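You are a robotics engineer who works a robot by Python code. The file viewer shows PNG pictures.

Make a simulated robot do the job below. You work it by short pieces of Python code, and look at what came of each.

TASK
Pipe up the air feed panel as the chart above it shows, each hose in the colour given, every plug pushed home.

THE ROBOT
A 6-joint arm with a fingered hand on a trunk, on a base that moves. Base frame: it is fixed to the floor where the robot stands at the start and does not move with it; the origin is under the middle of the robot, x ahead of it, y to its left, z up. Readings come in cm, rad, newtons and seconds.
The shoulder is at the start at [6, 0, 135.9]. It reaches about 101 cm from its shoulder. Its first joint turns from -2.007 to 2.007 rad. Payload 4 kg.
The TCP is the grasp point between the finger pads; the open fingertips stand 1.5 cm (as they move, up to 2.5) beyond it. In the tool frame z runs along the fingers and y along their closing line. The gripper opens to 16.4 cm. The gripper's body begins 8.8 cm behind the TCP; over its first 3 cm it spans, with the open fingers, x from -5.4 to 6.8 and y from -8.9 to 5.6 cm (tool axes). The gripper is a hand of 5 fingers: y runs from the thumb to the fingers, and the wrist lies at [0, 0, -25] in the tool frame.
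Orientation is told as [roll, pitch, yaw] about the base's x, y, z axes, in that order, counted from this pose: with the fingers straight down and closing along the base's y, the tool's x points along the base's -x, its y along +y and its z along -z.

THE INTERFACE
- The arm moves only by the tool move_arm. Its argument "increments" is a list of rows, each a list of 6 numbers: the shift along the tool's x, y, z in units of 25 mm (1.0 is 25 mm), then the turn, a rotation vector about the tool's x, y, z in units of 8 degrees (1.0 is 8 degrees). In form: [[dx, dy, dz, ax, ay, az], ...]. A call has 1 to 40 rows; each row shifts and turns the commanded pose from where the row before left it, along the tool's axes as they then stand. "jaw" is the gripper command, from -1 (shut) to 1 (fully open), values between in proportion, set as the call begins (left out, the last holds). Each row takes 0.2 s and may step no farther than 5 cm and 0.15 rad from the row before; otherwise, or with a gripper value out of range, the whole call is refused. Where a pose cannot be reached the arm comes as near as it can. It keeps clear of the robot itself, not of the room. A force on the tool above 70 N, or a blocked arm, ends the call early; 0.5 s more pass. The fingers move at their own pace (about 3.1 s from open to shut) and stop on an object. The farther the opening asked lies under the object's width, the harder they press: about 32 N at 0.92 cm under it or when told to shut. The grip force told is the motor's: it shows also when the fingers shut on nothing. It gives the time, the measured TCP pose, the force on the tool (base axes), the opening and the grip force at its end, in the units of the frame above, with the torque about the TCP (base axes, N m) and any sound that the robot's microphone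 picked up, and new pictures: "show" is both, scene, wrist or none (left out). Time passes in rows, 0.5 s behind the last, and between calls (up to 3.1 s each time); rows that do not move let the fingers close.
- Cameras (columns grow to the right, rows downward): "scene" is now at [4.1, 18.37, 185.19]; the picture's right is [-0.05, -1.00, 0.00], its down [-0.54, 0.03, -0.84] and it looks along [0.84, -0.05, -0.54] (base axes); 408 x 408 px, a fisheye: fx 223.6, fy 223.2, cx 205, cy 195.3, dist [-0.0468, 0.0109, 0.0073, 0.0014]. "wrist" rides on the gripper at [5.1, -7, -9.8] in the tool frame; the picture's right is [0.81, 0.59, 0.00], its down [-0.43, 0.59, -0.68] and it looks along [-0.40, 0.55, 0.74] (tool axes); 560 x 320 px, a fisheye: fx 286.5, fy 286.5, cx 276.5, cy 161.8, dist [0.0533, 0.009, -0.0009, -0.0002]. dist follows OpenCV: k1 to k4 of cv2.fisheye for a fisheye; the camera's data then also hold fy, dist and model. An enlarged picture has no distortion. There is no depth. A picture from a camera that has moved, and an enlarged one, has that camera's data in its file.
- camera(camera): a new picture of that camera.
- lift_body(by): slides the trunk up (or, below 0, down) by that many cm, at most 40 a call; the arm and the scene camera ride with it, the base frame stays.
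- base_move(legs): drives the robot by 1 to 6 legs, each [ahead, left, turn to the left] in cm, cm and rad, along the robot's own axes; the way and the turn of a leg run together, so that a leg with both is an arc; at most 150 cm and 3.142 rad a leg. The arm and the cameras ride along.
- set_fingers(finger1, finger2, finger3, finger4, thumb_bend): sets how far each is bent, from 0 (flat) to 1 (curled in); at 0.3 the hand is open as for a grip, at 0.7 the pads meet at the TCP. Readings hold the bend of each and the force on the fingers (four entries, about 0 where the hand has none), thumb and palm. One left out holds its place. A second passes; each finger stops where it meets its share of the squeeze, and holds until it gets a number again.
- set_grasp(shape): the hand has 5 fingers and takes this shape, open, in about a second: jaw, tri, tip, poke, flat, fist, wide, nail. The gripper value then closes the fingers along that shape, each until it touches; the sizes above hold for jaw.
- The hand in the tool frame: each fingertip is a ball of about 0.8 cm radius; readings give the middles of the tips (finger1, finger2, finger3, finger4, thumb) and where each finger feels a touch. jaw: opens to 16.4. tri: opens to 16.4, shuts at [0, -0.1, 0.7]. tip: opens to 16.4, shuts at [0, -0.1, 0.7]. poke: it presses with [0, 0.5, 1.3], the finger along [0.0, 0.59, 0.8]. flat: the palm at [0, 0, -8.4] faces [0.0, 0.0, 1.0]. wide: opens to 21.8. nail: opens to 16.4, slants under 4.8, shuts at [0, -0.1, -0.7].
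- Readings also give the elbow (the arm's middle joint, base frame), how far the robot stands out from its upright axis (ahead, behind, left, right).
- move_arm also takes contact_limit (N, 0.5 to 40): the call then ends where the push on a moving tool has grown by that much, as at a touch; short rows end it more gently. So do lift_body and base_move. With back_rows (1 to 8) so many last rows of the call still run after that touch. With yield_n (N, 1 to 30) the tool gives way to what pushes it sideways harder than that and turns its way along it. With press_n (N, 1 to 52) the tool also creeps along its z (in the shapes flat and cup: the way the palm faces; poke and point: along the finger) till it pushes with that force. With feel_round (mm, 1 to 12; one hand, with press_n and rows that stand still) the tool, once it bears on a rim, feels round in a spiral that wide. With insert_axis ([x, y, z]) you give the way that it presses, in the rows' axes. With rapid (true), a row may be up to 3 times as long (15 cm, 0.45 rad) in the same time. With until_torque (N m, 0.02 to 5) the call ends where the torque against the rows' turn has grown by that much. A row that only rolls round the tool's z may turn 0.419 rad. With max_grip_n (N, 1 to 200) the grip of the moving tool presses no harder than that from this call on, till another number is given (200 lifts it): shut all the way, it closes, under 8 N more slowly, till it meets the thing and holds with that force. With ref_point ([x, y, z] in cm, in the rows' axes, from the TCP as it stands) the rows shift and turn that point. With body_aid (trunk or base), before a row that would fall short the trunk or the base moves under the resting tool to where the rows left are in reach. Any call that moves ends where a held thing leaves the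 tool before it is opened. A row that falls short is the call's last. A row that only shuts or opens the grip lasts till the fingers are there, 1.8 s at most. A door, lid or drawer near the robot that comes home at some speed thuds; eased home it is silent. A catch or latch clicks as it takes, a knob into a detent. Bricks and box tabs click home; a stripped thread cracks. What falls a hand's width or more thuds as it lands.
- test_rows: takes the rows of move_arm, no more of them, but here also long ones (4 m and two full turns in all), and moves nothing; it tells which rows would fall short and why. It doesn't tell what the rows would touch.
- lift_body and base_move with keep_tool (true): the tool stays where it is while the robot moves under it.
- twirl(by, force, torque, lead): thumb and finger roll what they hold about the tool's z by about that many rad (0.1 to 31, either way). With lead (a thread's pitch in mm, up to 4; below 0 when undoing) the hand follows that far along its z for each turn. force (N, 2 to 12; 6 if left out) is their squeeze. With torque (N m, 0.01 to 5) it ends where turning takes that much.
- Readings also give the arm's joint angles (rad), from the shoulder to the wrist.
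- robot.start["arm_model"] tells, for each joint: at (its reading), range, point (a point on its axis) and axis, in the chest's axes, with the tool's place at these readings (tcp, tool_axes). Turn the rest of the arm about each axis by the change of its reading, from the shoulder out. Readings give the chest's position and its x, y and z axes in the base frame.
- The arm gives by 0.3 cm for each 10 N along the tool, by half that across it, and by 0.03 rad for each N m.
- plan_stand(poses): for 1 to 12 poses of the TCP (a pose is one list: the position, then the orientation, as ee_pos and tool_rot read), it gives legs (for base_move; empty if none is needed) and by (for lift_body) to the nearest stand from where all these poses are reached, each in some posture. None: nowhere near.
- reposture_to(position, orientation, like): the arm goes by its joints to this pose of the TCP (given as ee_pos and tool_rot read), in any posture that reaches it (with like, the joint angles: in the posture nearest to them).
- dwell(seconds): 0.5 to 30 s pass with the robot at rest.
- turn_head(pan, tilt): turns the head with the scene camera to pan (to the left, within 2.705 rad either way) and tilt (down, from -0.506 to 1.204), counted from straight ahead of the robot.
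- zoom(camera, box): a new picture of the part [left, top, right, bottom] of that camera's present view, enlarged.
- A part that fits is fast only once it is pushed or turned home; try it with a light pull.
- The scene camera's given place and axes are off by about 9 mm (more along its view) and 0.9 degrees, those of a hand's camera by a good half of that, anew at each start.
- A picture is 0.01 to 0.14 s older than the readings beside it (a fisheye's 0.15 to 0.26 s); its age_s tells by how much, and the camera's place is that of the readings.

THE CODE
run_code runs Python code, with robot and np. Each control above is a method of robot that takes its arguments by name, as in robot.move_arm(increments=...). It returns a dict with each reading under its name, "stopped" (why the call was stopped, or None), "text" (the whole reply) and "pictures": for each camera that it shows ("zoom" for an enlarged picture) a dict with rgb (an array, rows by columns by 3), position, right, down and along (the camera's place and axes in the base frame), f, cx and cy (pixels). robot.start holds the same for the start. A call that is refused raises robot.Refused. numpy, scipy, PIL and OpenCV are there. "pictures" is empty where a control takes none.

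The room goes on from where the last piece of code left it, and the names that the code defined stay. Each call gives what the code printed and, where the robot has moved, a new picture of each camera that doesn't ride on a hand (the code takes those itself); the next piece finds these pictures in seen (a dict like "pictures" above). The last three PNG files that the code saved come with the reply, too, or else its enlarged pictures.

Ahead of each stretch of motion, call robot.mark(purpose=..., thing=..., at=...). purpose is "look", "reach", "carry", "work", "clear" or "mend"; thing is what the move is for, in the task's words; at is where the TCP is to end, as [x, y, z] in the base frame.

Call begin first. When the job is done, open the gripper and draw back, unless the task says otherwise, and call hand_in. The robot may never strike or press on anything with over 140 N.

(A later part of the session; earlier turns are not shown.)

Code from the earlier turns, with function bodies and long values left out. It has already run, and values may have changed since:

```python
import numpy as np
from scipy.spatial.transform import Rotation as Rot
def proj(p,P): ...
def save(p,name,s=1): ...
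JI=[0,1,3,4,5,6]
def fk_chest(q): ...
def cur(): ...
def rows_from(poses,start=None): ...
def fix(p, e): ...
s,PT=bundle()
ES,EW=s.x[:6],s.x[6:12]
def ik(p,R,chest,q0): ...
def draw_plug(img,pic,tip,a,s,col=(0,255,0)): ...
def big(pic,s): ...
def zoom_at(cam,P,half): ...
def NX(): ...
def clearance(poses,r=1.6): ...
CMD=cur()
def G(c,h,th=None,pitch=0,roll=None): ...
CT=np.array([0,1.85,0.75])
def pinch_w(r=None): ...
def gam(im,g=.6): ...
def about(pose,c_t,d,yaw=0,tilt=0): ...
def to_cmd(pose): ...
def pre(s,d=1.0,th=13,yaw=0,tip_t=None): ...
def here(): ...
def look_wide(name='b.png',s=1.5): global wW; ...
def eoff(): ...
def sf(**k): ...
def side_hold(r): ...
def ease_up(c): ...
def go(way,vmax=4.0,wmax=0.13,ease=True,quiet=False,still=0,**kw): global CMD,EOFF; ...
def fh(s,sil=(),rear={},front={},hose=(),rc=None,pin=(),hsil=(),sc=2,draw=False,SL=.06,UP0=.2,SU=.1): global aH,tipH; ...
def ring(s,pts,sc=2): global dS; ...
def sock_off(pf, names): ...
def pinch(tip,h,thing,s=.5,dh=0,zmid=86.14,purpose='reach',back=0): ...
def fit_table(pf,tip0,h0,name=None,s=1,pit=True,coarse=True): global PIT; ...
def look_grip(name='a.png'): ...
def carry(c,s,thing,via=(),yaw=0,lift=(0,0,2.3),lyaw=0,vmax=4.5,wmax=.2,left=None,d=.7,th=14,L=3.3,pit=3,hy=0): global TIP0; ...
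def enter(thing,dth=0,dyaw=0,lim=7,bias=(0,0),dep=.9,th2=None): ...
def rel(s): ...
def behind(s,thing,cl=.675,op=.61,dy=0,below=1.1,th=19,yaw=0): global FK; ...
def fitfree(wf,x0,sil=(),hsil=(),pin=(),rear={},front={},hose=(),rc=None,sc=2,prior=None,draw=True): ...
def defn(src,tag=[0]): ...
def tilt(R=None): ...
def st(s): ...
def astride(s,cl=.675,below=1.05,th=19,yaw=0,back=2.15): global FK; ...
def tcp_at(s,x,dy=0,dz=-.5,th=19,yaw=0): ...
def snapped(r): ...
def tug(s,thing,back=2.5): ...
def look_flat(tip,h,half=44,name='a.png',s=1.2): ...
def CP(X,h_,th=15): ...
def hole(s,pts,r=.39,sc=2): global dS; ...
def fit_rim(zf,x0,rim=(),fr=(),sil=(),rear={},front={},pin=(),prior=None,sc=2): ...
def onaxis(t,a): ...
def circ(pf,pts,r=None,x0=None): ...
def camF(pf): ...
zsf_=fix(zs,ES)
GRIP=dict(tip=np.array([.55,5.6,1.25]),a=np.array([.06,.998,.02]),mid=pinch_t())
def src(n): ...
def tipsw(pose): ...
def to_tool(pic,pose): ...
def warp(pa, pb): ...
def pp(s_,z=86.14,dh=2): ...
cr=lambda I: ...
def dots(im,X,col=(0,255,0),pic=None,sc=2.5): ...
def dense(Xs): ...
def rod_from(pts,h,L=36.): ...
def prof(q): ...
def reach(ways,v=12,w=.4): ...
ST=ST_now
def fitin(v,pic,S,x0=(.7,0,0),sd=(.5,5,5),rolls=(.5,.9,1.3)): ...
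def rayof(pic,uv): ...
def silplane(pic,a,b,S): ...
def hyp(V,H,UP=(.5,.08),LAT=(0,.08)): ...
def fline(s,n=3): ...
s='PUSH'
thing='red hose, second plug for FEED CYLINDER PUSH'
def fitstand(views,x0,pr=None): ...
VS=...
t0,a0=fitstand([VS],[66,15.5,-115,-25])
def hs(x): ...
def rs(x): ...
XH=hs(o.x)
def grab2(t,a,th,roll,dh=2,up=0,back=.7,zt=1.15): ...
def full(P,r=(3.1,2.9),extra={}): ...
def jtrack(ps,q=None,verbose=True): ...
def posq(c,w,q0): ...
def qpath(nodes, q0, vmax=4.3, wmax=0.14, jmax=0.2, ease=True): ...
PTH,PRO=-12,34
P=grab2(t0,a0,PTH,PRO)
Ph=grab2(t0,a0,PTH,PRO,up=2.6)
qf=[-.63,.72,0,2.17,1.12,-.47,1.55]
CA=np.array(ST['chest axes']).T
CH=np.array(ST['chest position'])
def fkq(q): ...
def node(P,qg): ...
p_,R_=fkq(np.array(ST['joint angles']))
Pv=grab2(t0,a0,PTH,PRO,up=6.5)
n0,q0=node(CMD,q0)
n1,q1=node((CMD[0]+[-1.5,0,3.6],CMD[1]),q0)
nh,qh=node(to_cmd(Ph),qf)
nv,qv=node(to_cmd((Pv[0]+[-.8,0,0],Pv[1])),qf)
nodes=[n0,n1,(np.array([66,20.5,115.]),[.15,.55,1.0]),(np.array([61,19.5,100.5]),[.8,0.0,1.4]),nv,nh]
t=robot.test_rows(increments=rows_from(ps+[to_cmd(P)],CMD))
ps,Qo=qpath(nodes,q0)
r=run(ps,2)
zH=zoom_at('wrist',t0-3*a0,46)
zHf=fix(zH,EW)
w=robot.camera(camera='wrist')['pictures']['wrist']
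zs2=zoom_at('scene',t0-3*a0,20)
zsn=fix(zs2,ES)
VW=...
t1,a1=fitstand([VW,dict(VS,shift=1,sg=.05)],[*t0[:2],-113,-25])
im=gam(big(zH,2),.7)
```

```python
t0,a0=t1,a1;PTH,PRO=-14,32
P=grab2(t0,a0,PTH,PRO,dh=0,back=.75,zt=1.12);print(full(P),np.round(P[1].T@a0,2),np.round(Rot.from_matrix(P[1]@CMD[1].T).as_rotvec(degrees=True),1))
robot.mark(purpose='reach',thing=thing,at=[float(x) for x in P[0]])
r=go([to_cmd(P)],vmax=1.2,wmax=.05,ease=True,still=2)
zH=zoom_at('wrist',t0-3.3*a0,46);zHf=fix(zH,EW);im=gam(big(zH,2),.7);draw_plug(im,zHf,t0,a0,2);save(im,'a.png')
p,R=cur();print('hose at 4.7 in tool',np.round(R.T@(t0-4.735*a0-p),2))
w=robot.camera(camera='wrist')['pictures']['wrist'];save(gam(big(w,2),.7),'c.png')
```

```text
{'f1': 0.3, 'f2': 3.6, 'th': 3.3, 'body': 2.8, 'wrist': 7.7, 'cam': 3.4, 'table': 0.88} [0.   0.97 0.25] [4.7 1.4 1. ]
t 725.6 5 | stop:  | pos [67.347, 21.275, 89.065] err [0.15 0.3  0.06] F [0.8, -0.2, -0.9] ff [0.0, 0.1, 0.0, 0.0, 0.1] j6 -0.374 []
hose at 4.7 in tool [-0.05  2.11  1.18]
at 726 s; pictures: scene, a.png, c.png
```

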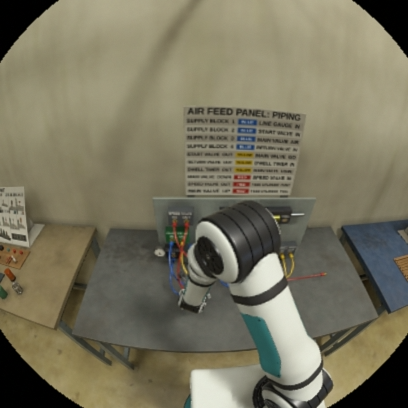

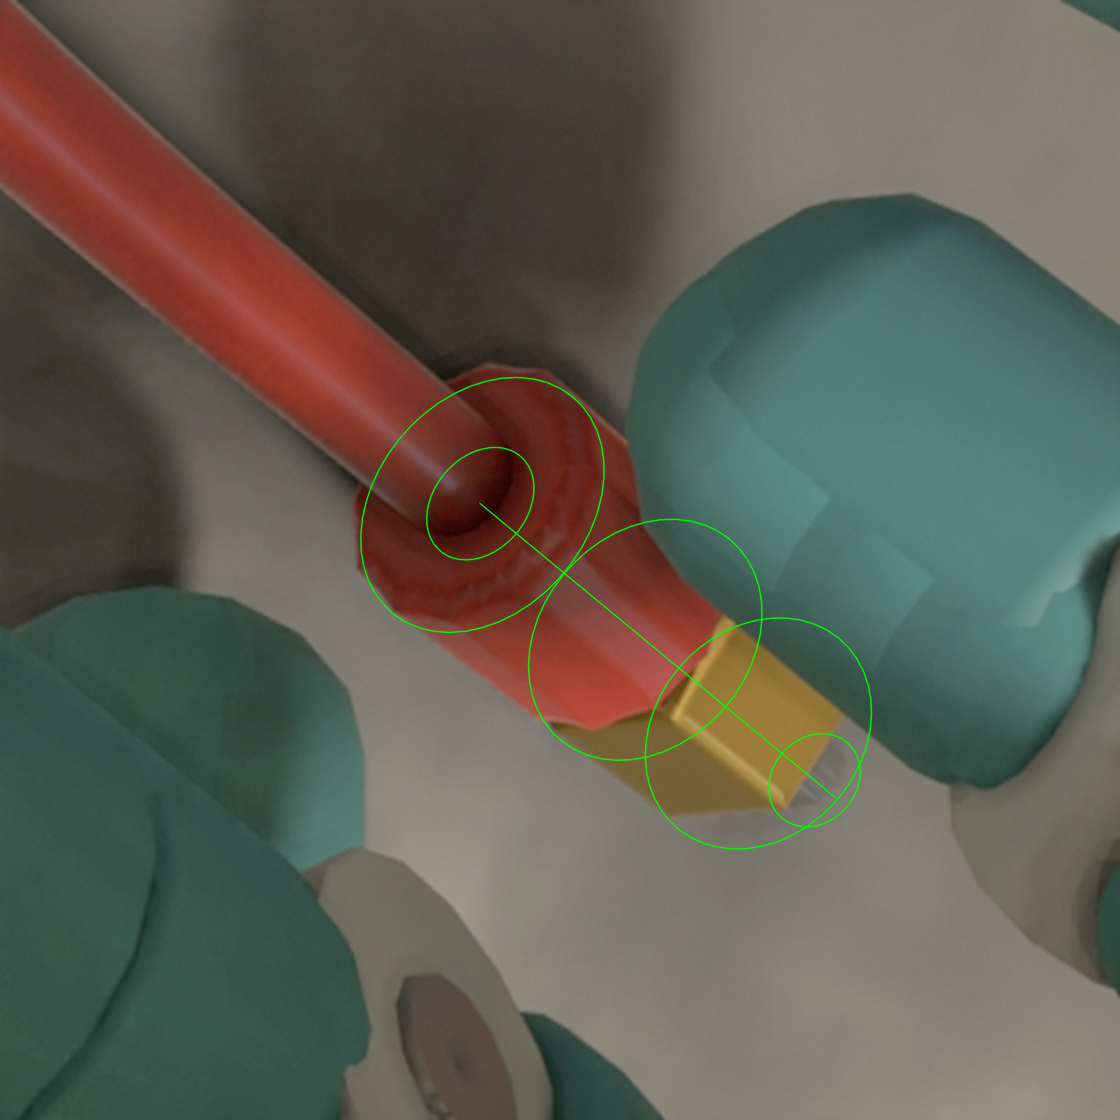

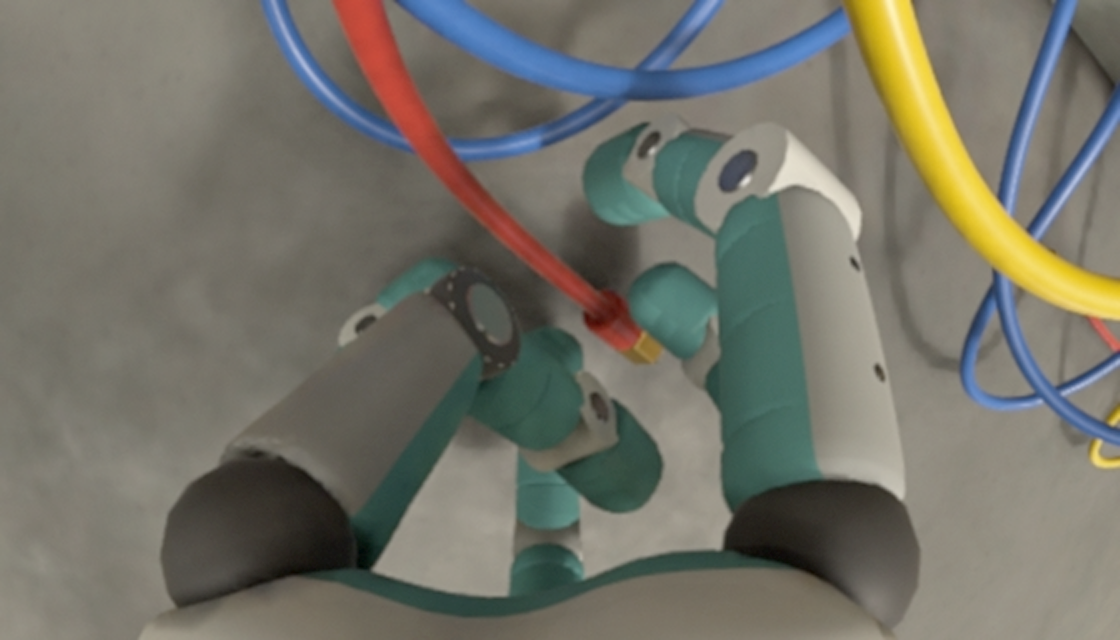

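```python
for sg_ in(1,-1):
    VW2=dict(pic=zHf,sg=.02,sil=[(358,568),(393,612),(470,667),(535,716),(547,371),(625,438),(490,364),(353,512)],rim=[(395,612),(455,621)],fr=[(540,718),(595,729),(660,706),(700,657),(718,617)],hsil=[(570,740),(640,794),(730,813),(815,762),(790,674)],front={1:(670,816),1+sg_:(788,807),1+2*sg_:(843,717)},hose=[(340,392),(400,438),(450,474)])
    t2,a2=fitstand([VW2],[*t0[:2],-108,-29]);print(sg_,np.round(R.T@(t2-4.735*a2-p),2),np.round(R.T@a2,2))
```

```text
tip [65.83 15.61 85.14] h -107.7 pitch -27.3 dz/shift [-0.08  0.    0.  ] rms 13.67 sd [0.02 0.06 0.4  0.93]
1 [-0.15  2.01  1.34] [0.02 0.97 0.24]
tip [65.81 15.63 85.08] h -108.1 pitch -28.3 dz/shift [-0.14  0.    0.  ] rms 2.44 sd [0.03 0.07 0.37 0.92]
-1 [-0.12  2.04  1.33] [0.01 0.97 0.25]
at 726 s; pictures: none, as the robot has not moved
```

```python
d=R@np.array([-.08,.2,.2]);robot.mark(purpose='reach',thing=thing,at=[float(x) for x in p+d])
r=run([(CMD[0]+d,CMD[1])],1);p,R=cur();print(np.round(R.T@(t2-4.735*a2-p),2))
r=sf(finger2=.708,finger3=.708);print(r['fingertips'][:4],r['bend'])
zH=zoom_at('wrist',pinch_w()+2.3*a2,46);zHf=fix(zH,EW);im=gam(big(zH,2),.7);draw_plug(im,zHf,t2,a2,2);save(im,'a.png')
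```

```text
t 726.3 2 | stop:  | pos [67.435, 21.053, 88.985] err [0.27 0.21 0.25] F [0.0, -0.2, 0.0] ff [0.0, 0.0, 0.1, 0.1, 0.0] j6 -0.374 []
[-0.27  1.86  1.21]
t 727.6 fingers | stop:  | pos [67.425, 21.053, 88.98] err [0.26 0.21 0.24] F [0.0, 0.1, 0.1] ff [0.0, 0.1, 0.0, 0.0, 0.1] j6 -0.374 []
[[2.66, -0.92, 0.71], [0.9, 0.81, 0.78], [-0.87, 0.87, 0.71], [-2.72, -0.94, 0.74]] [0.6, 0.67, 0.67, 0.6, 1.0]
at 728 s; pictures: scene, a.png
```

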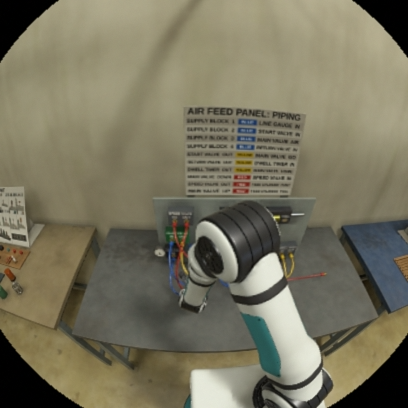

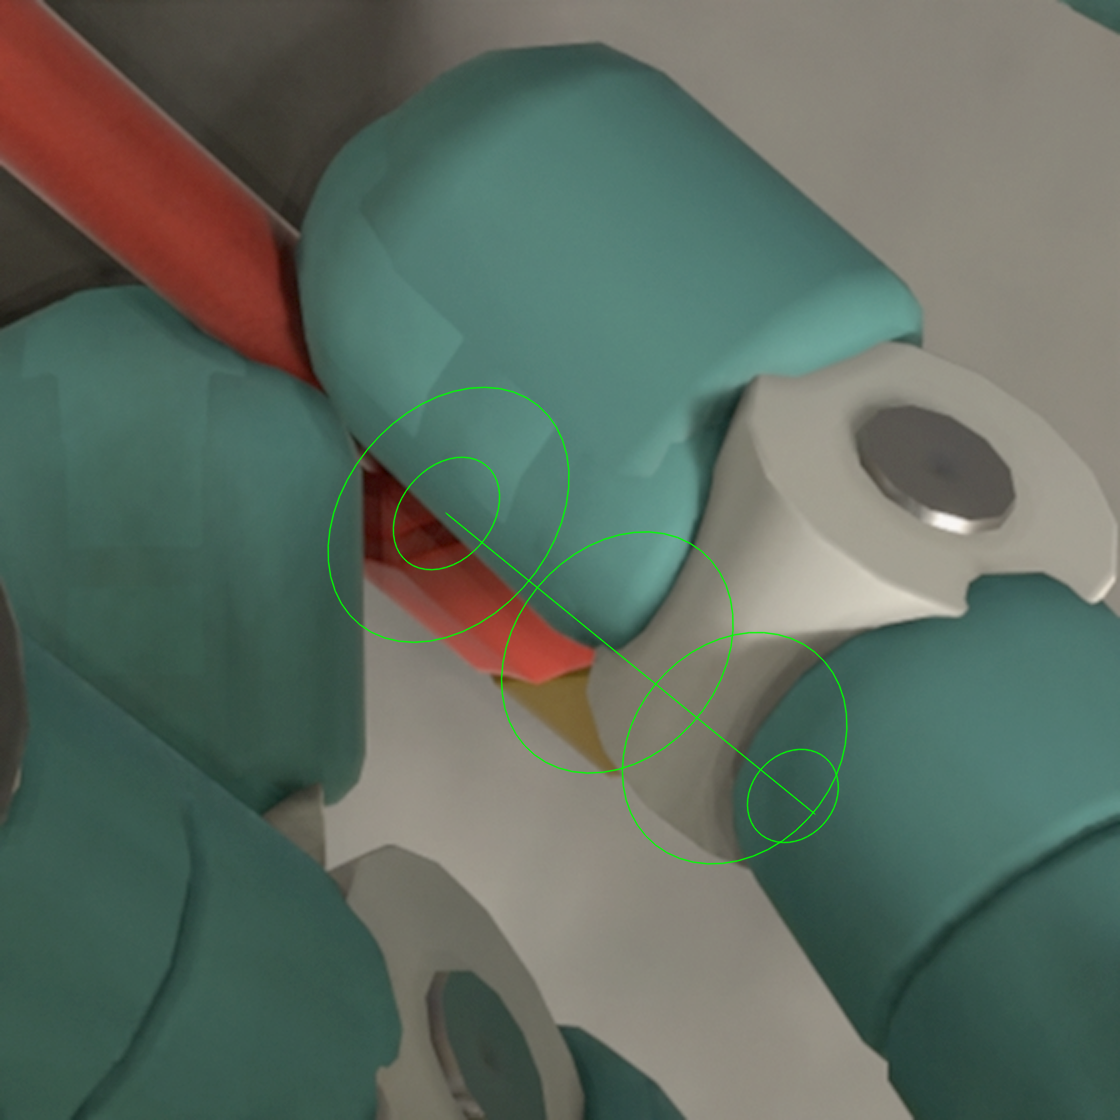

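```python
sides2();crop(zHf,(320,440,700,860),5,.6,'b.png')
w=robot.camera(camera='wrist')['pictures']['wrist'];save(gam(big(w,2),.7),'c.png')
```

```text
t 728.5 fingers | stop:  | pos [67.425, 21.053, 88.98] err [0.26 0.21 0.24] F [-0.8, 0.4, 0.5] ff [0.1, 0.1, 0.0, 0.0, 0.0] j6 -0.374 []
    [0.67, 0.67, 0.67, 0.7, 1.0] [[1.05, -0.43, 0.86], [1.04, 0.89, 0.88], [-0.91, 0.96, 0.94], [-0.84, -0.34, 0.57]]
at 729 s; pictures: scene, a.png, b.png, c.png
```

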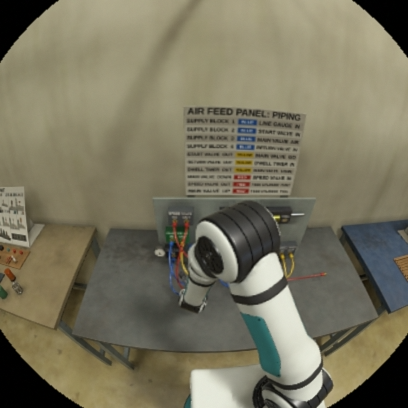

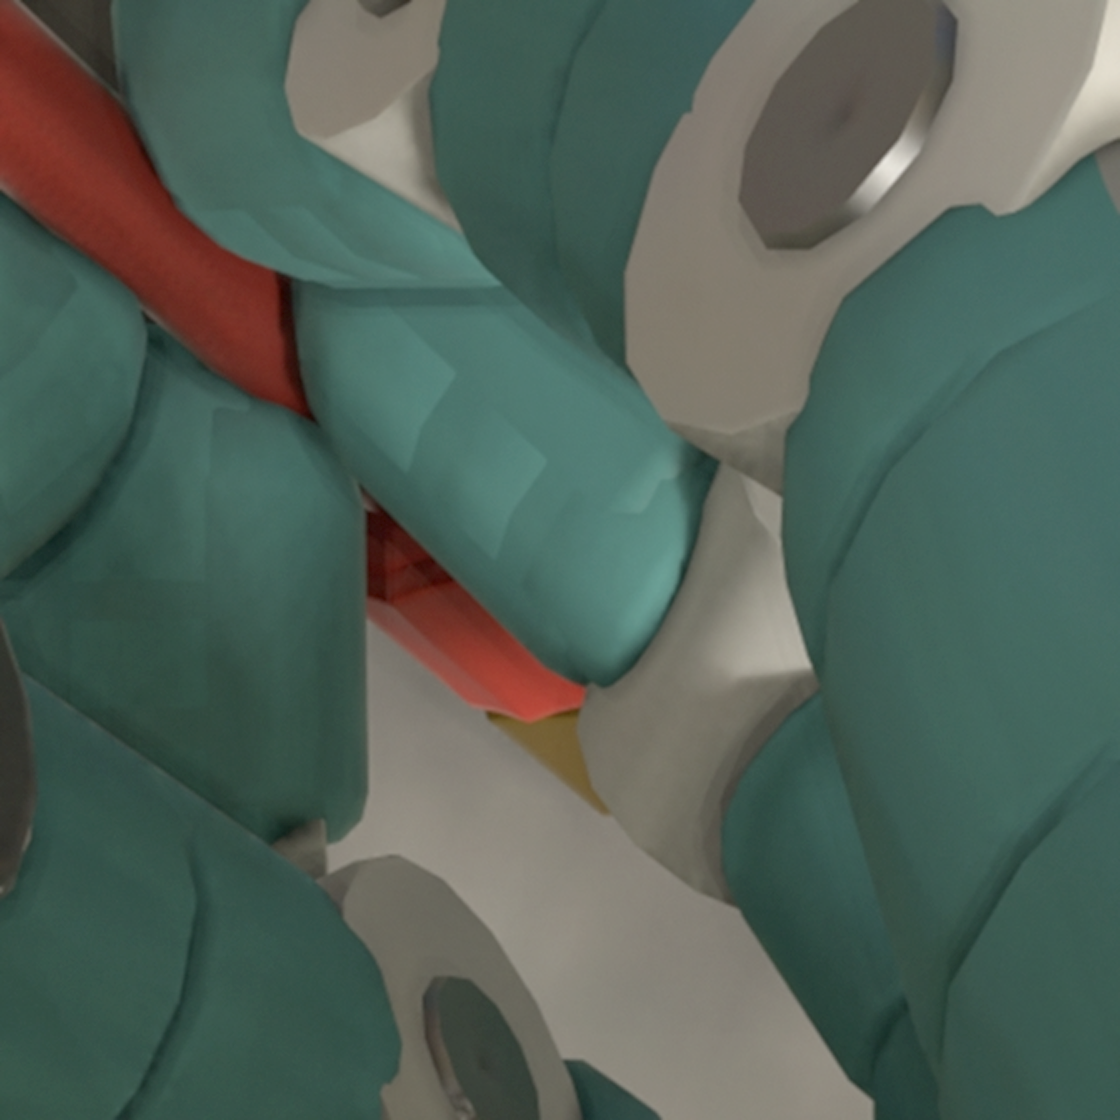

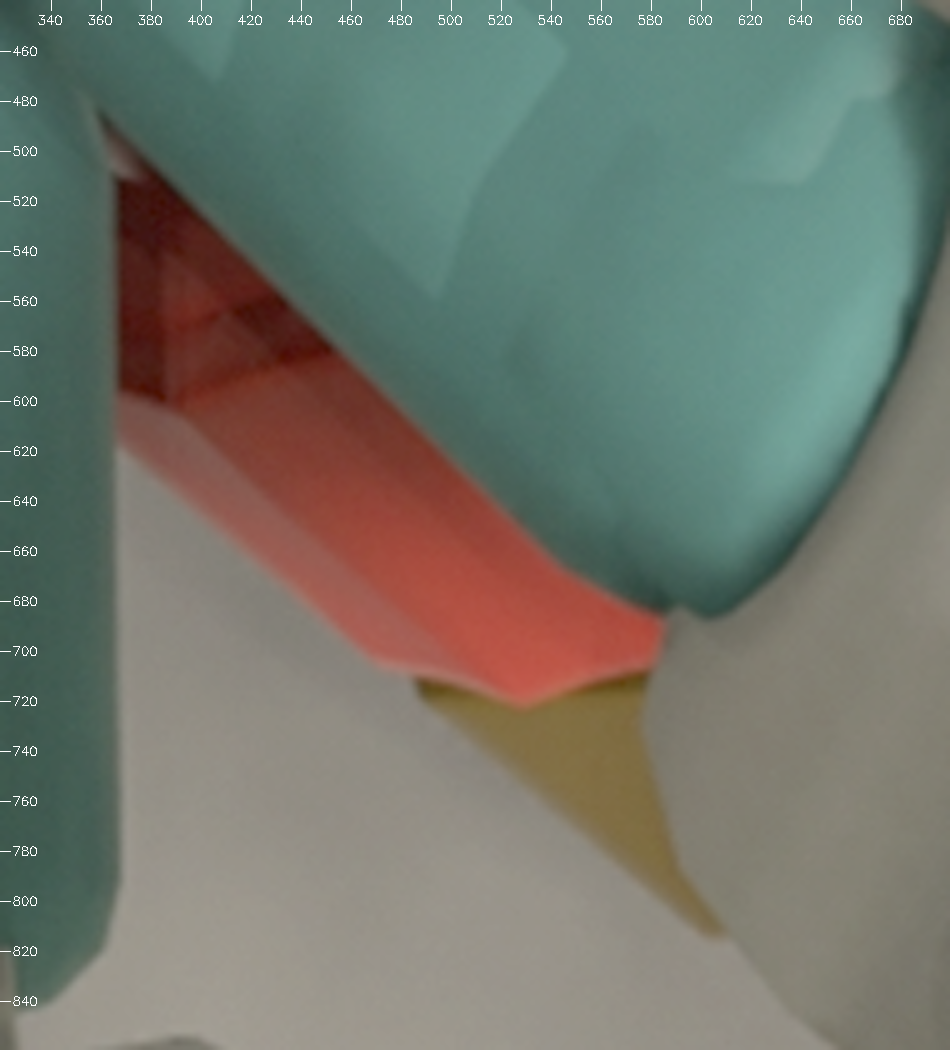

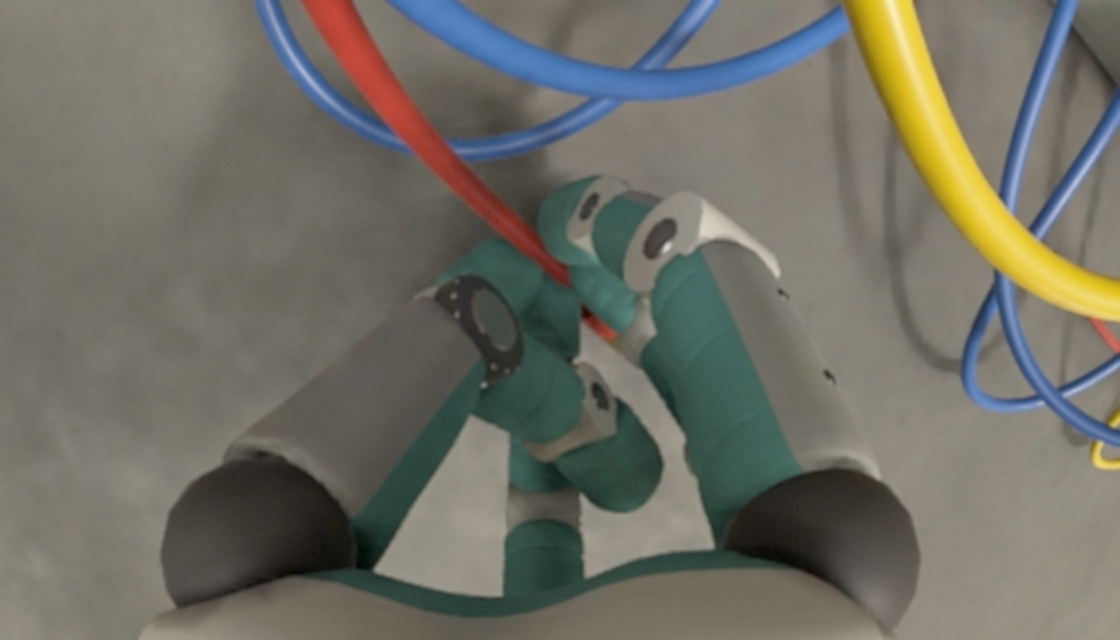

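```python
VW3=dict(pic=zHf,sg=.02,sil=[(370,621),(420,661),(468,703)],rim=[(370,596),(392,603),(425,588),(452,582)],fr=[(474,706),(500,712),(530,723),(560,712),(578,707)],hsil=[(500,728),(550,770),(595,810)],front={1:(602,815)},rear={1:(487,716)},hose=[(60,150),(140,225),(220,305),(270,350)])
V=dict(VW3);V.pop('hose');t3,a3=fitstand([V],[*t0[:2],-108,-29]);p,R=cur();mid=pinch_w();e=mid-t3;L_=-e@a3;e=R.T@(e+L_*a3)
print('tip in tool',np.round(R.T@(t3-p),2),'a',np.round(R.T@a3,3),'L %.2f'%L_,'pinch off axis',np.round(e,2))
setgrip(t3,a3);OLD=(zHf,zsf_,cur());TIP0=GRIP['tip']
q0=np.array(ST['joint angles']);n0,q0=node(CMD,q0)
pe=pre(s,1.,15,2);pe=(pe[0]-[.1,0,.05],pe[1]);qn=[-.1,.3,0,1.7,0,.7,.2]
ne,qe=node(pe,qn);nd,qd=node((pe[0]-2*NX()+[0,0,.3],pe[1]),qn)
nC,qC=node(to_cmd(G([70,5.5,112.5],-28,13)),qn);nB,qB=node(to_cmd(G([62.5,11,103],-72,6)),[-.2,.1,0,2.3,0,.5,1.3])
print(np.round([q0,qB,qC,qd,qe],2))
nA=(np.array([64,17.3,93.5]),[.85,-.15,1.5])
ps,Qo=qpath([n0,nA,nB,nC,nd,ne],q0,vmax=2.8,wmax=.11,jmax=.16);print(len(ps),hclear(ps[1:],(1.1,1.1)),clearance(ps,(1.1,1.1)))
print(robot.test_rows(increments=rows_from(ps,CMD))['text'][:60])
for (p_,R_),q in zip(ps,Qo):
    a=R_@GRIP['a'];print(np.round(p_+R_@GRIP['mid'],1),'h %.0f pitch %.0f roll %.0f'%(np.degrees(np.arctan2(a[1],a[0])),np.degrees(np.arcsin(a[2])),np.degrees(np.arcsin(R_[2,0]))),np.round(q[3:],2))
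```

```text
tip [66.14 16.26 85.2 ] h -110.5 pitch -32.3 dz/shift [-0.  0.  0.] rms 0.65 sd [0.02 0.07 0.49 1.1 ]
tip in tool [-0.26  5.73  2.46] a [-0.062  0.956  0.286] L 5.06 pinch off axis [ 0.01  0.03 -0.11]
[[-0.57  0.67  0.    2.22  0.89 -0.38  1.75]
 [-0.36  0.26  0.    2.15 -0.16  0.74  1.74]
 [-0.21  0.12  0.    2.08 -0.21  0.78  0.84]
 [-0.16  0.26  0.    1.81 -0.06  0.81  0.19]
 [-0.15  0.31  0.    1.75 -0.05  0.82  0.18]]
26 {('S2', 'STin'): (3.2, 'f1', 0), ('STout', 'GO'): (2.2, 'f1', 0)} {'table': (2.77, 'f3', 0), 'panel': (7.32, 'f3', 25), 'blocks': (3.92, 'f3', 25), 'barrel': (3.83, 'f3', 25)}
every row is in reach
fingertips at the last pose, as now be
[66.7 19.7 88.9] h -108 pitch -31 roll 27 [ 2.25  0.89 -0.34  1.69]
[65.4 19.1 91.2] h -104 pitch -30 roll 26 [ 2.31  0.87 -0.26  1.57]
[64.4 18.2 93.5] h -102 pitch -30 roll 23 [ 2.35  0.85 -0.16  1.5 ]
[63.9 17.2 95.5] h -103 pitch -32 roll 18 [ 2.36  0.76 -0.    1.52]
[63.4 16.3 96.9] h -101 pitch -32 roll 15 [2.35 0.62 0.14 1.55]
[63.1 15.6 97.8] h -97 pitch -31 roll 12 [2.32 0.48 0.27 1.58]
[62.9 15.  98.5] h -94 pitch -28 roll 9 [2.28 0.35 0.37 1.62]
[62.7 14.5 99.1] h -90 pitch -25 roll 7 [2.24 0.23 0.46 1.65]
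[62.5 14.  99.7] h -86 pitch -22 roll 5 [2.21 0.13 0.54 1.67]
[ 62.3  13.4 100.3] h -82 pitch -18 roll 3 [2.18 0.02 0.61 1.7 ]
[ 62.1  12.7 101.1] h -78 pitch -14 roll 1 [ 2.16 -0.07  0.68  1.72]
[ 62.1  11.5 102.8] h -76 pitch -11 roll 0 [ 2.16 -0.16  0.74  1.74]
[ 62.7  10.  104.9] h -71 pitch -10 roll 1 [ 2.17 -0.18  0.75  1.65]
[ 63.5   8.9 106.4] h -65 pitch -9 roll 2 [ 2.17 -0.19  0.76  1.52]
[ 64.4   8.  107.7] h -59 pitch -8 roll 2 [ 2.16 -0.19  0.76  1.39]
[ 65.3   7.3 108.8] h -53 pitch -7 roll 2 [ 2.15 -0.2   0.77  1.27]
[ 66.3   6.7 109.7] h -47 pitch -6 roll 2 [ 2.14 -0.2   0.77  1.14]
[ 67.3   6.2 110.6] h -41 pitch -5 roll 1 [ 2.12 -0.21  0.77  1.02]
[ 68.4   5.8 111.5] h -35 pitch -4 roll 1 [ 2.1  -0.21  0.78  0.9 ]
[ 69.5   5.7 112.3] h -29 pitch -3 roll -0 [ 2.07 -0.21  0.78  0.78]
[ 70.8   6.  113. ] h -23 pitch -3 roll -1 [ 2.03 -0.19  0.79  0.66]
[ 72.1   6.5 113.7] h -17 pitch -3 roll -1 [ 1.99 -0.16  0.79  0.52]
[ 73.7   7.2 114.4] h -11 pitch -3 roll -1 [ 1.95 -0.12  0.8   0.38]
[ 76.    7.9 115. ] h -5 pitch -2 roll -0 [ 1.88 -0.07  0.8   0.24]
[ 78.7   8.1 115.1] h -3 pitch -2 roll 0 [ 1.79 -0.05  0.82  0.18]
[ 80.1   8.1 114.9] h -3 pitch -2 roll 0 [ 1.75 -0.05  0.82  0.18]
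at 729 s; pictures: scene
```

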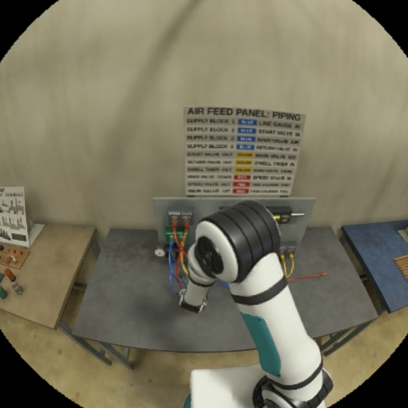

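```python
TIP0=GRIP['tip']+[-.3,.08,-.3]
pe=pre(s,1.1,13.5,6);pe=(pe[0]-[.1,.1,.05],pe[1]);ne,qe=node(pe,qn);nd,qd=node((pe[0]-2*NX()+[0,0,.3],pe[1]),qn)
ps,Qo=qpath([n0,nA,nB,nC,nd,ne],q0,vmax=2.8,wmax=.11,jmax=.16);print(len(ps),hclear(ps[1:],(1.1,1.1)),clearance(ps,(1.1,1.1)))
t=robot.test_rows(increments=rows_from(ps,CMD))['text'][:60];print(t)
if 'every row' in t:
    robot.mark(purpose='carry',thing=thing,at=[float(x) for x in pe[0]])
    r=run(ps,2);st(s);hlook(s);sview(s);wide(s);save(gam(big(zsf_,2),.7),'c.png')
```

```text
26 {('S2', 'STin'): (3.2, 'f1', 0), ('STout', 'GO'): (2.2, 'f1', 0)} {'table': (2.8, 'f3', 0), 'panel': (7.15, 'f3', 25), 'blocks': (3.75, 'f3', 25), 'barrel': (3.71, 'f3', 25)}
every row is in reach
fingertips at the last pose, as now be
t 734.7 28 | stop:  | pos [78.798, 7.694, 115.401] err [-0.03 -0.09  0.02] F [-0.7, 0.5, 0.4] ff [0.0, 0.0, 0.1, 0.0, 0.1] j6 0.852 []
   tips [[0.94, 0.87, 0.93], [-0.91, 0.96, 0.94]] touch [0, 0] bend [0.66, 0.67] rel [-6.3  -0.01 -0.04] tcp -7.40 th 13.6
   ring off [-0.117  0.04 ] pts 30 / 30
socket at [[400. 360.]]
at 735 s; pictures: scene, a.png, b.png, c.png
```

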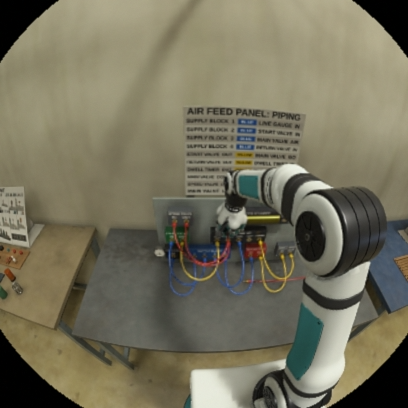

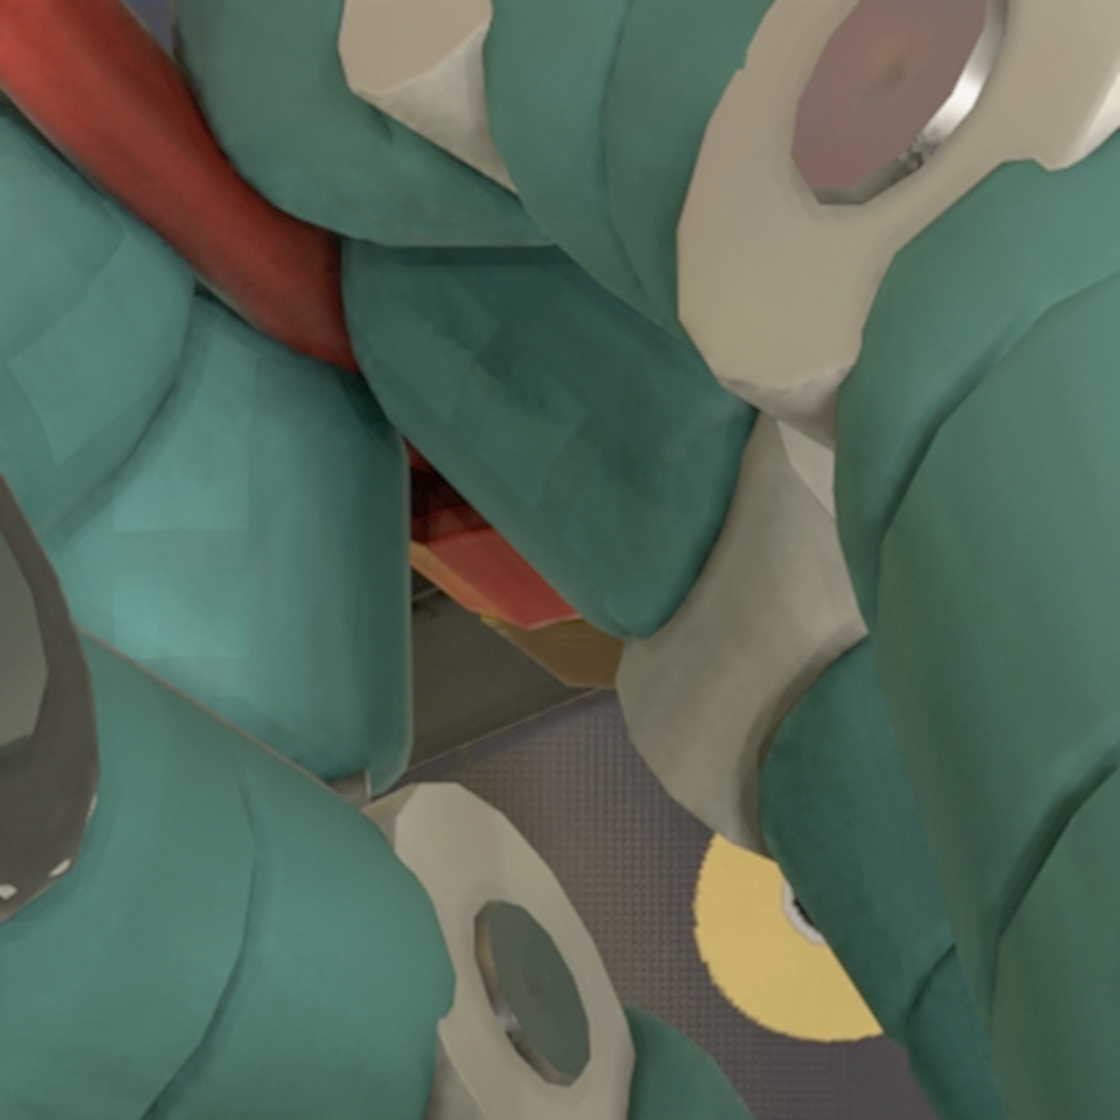

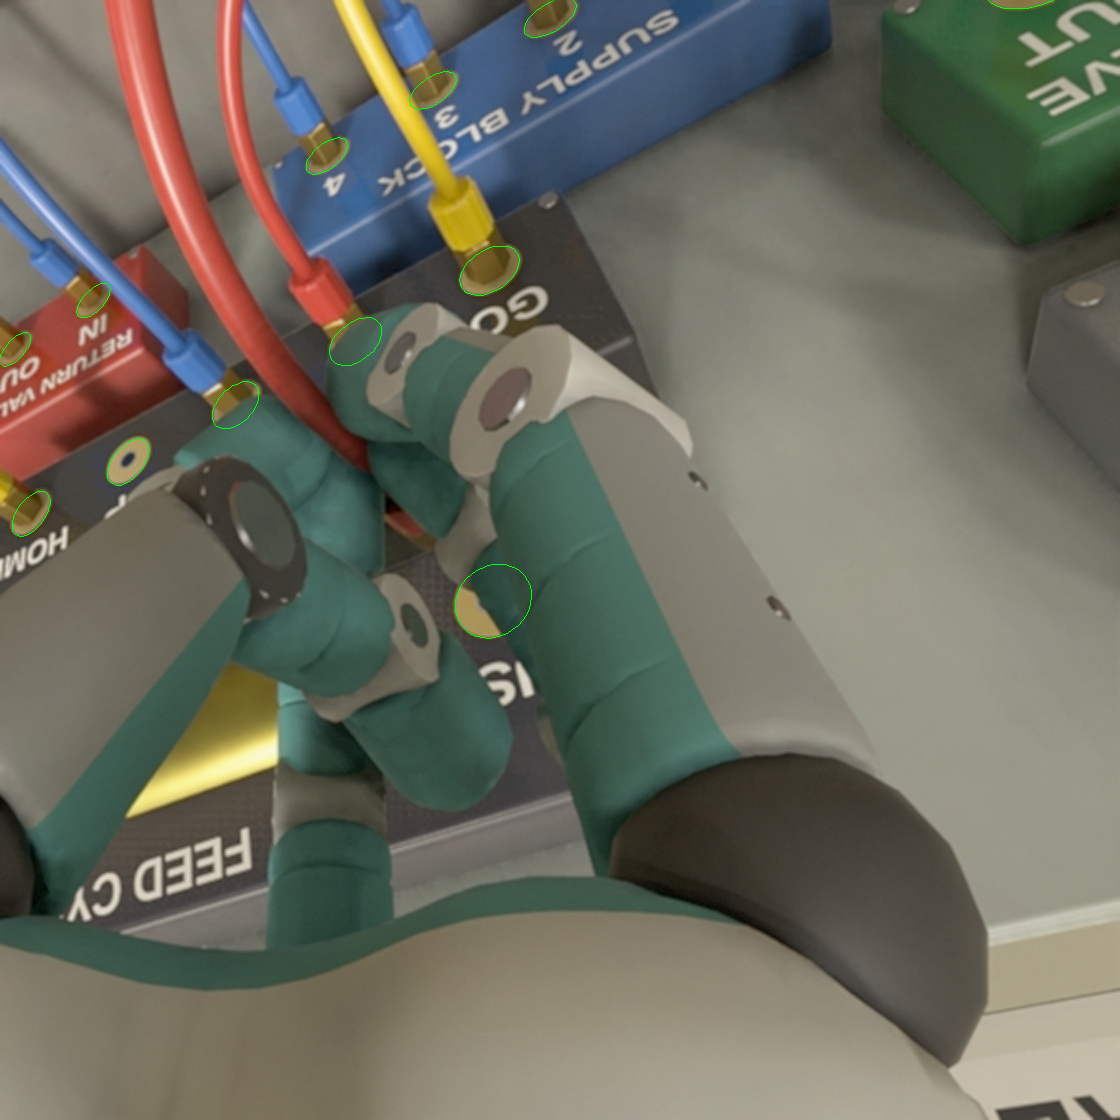

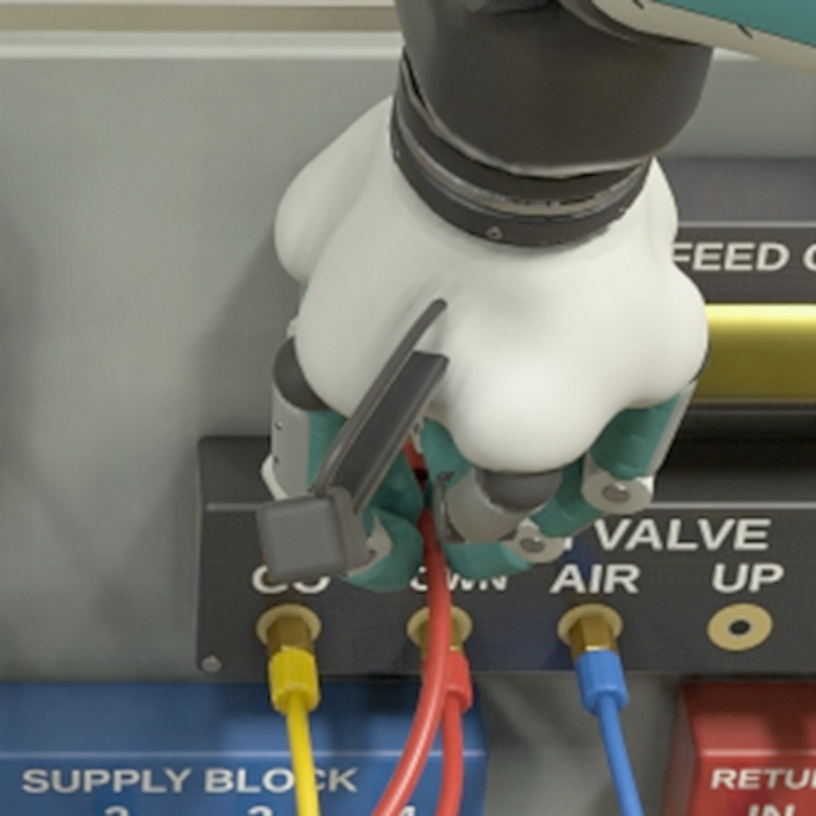

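```python
crop(zHf,(390,470,670,750),8,.55,'a.png');crop(zsf_,(370,400,500,640),8,.6,'b.png');socks(s,['PUSH','GO','UP'])
```

```text
ring off [-0.115  0.046] pts 30 / 30
   ring off [-0.061  0.085] pts 45 / 61
   ring off [-0.035  0.038] pts 67 / 90
   dS [ 0.03 -0.07  0.02]
at 735 s; pictures: a.png, b.png
```

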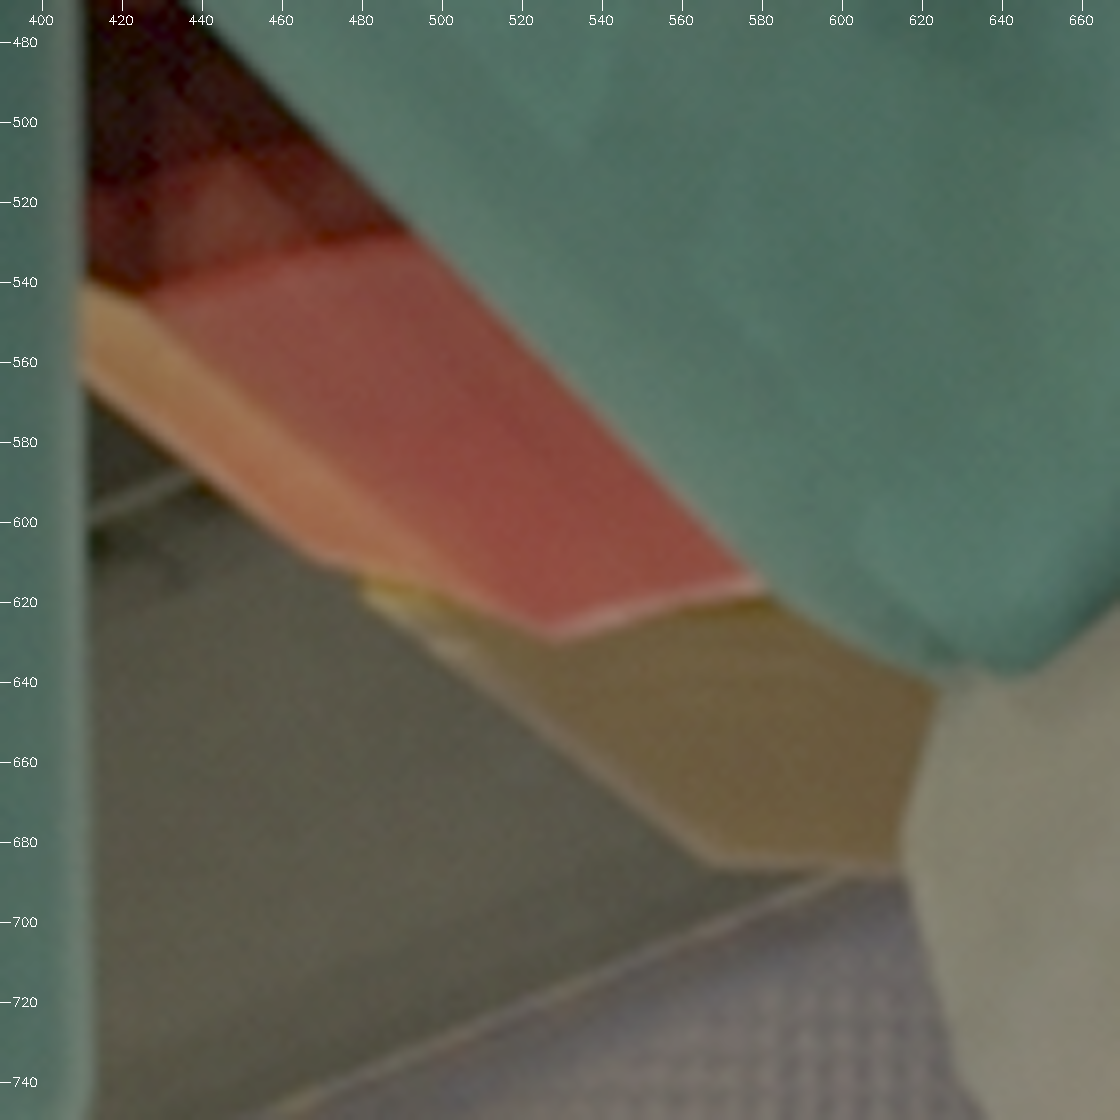

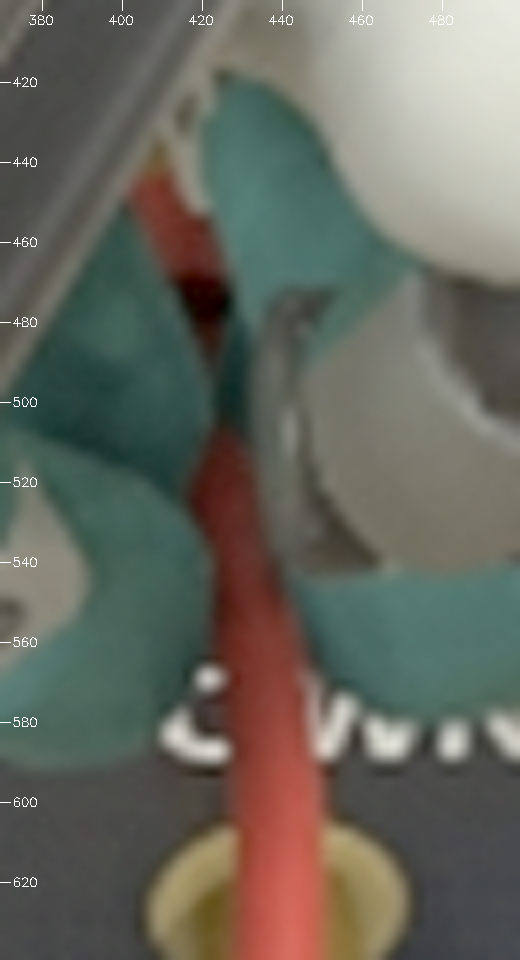

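```python
V=dict(sil=[(412,566),(440,589),(468,609)],rim=[(412,540),(426,545),(460,534),(490,529)],fr=[(472,611),(500,617),(528,629),(555,622),(578,617)],hsil=[(490,628),(530,657),(560,681),(585,687),(612,688)],front={1:(567,685)},rear={1:(479,618)},hose=[(60,45),(150,150),(230,235),(310,310)])
print('DOWN ring predicted',np.round((proj(zsf_,np.array([PT['DOWN'],PT['GO'],PT['UP']]))+.5)*2-.5,1))
t_,a_=wfit(V,[],yaw=(-6,4),rp=(-17,5),UP=(.12,.06),LAT=(0,.07),s=s,draw=True)
t2,a2=wfit(V,[dict(pic=zsf_,sg=.04,shift=1,rim=[(414,469),(423,467)],fr=[(403,444),(410,441)],hose=[(433.5,565),(438,600)])],yaw=(-6,4),rp=(-17,5),UP=(.12,.08),LAT=(0,.07),s=s,draw=True)
```

```text
DOWN ring predicted [[440.1 625. ]
 [289.  625.3]
 [740.9 624.4]]
tip [ 85.03   7.53 113.47] head -1.2 (in hand -7.1) pitch -12.4 L 5.28 lat 0.04 up 0.12 rms 0.66 sd [0.12 0.07 0.1  0.82 0.75] k [ 0.016 -0.008 -0.004 -0.    -0.002  0.002  0.   ] shift [0. 0. 0. 0.]
   tip in tool [-0.67  5.57  3.33] rel pitch -26.0 [-1.2  -0.19 -1.24]
tip [ 85.01   7.54 113.5 ] head -1.0 (in hand -7.0) pitch -12.2 L 5.26 lat 0.04 up 0.11 rms 0.63 sd [0.13 0.07 0.1  0.75 0.68] k [ 0.018 -0.011 -0.002 -0.    -0.004  0.001  0.   ] shift [ 0.04 -0.02  0.    0.  ]
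   tip in tool [-0.65  5.56  3.3 ] rel pitch -25.9 [-1.22 -0.17 -1.21]
at 735 s; pictures: b.png, c.png
```

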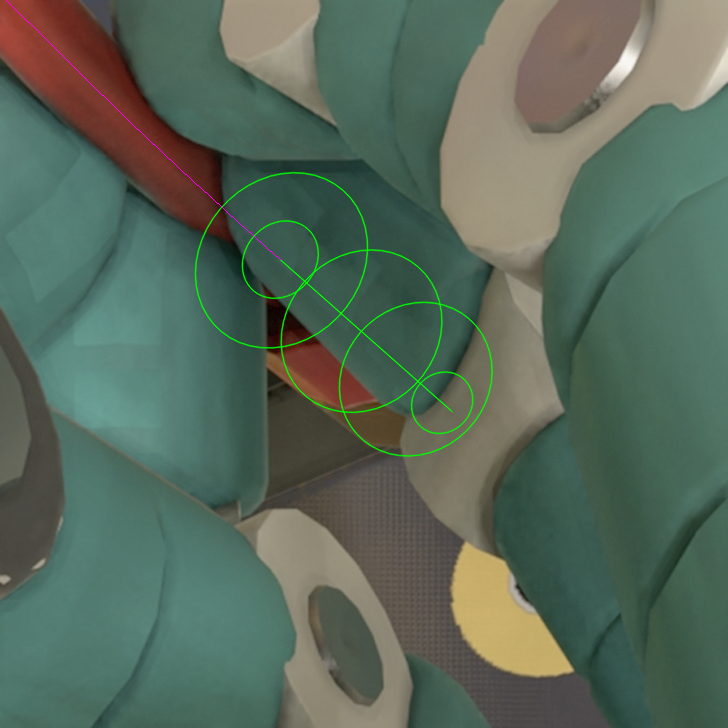

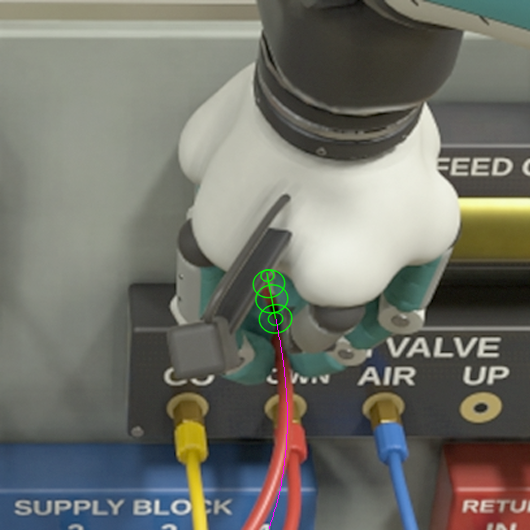

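```python
setgrip(t2,a2);OLD=(zHf,zsf_,cur())
P=about(CMD,GRIP['tip'],[3.3,.15,1.2],0,-11);print(clearance([P],(1.,1.)),hclear([P],(1.,1.)),np.degrees(np.arcsin((P[1]@GRIP['a'])[2])))
aim2(s,thing,['PUSH','GO','UP'],d=.5,yaw=0,dt=-11);print(tilt())
crop(zHf,(390,500,710,820),7,.55,'b.png')
```

```text
{'table': (28.61, 'f4', 0), 'panel': (4.99, 'f3', 0), 'blocks': (1.59, 'f3', 0), 'barrel': (1.5, 'f3', 0)} {} -1.4170071630595504
t 736.8 6 | stop:  | pos [79.346, 7.826, 115.228] err [ 0.05 -0.12 -0.16] F [0.2, 0.5, 0.9] ff [0.0, 0.0, 0.0, 0.0, 0.0] j6 0.592 []
   ring off [-0.143 -0.095] pts 20 / 20
   ring off [-0.117 -0.036] pts 50 / 59
   ring off [-0.025 -0.051] pts 90 / 90
   dS [ 0.07 -0.11 -0.11]
   tip [-0.47  0.01 -0.08]
   ring off [-0.144 -0.095] pts 20 / 20
24.178355919540433
at 737 s; pictures: scene, a.png, b.png
```

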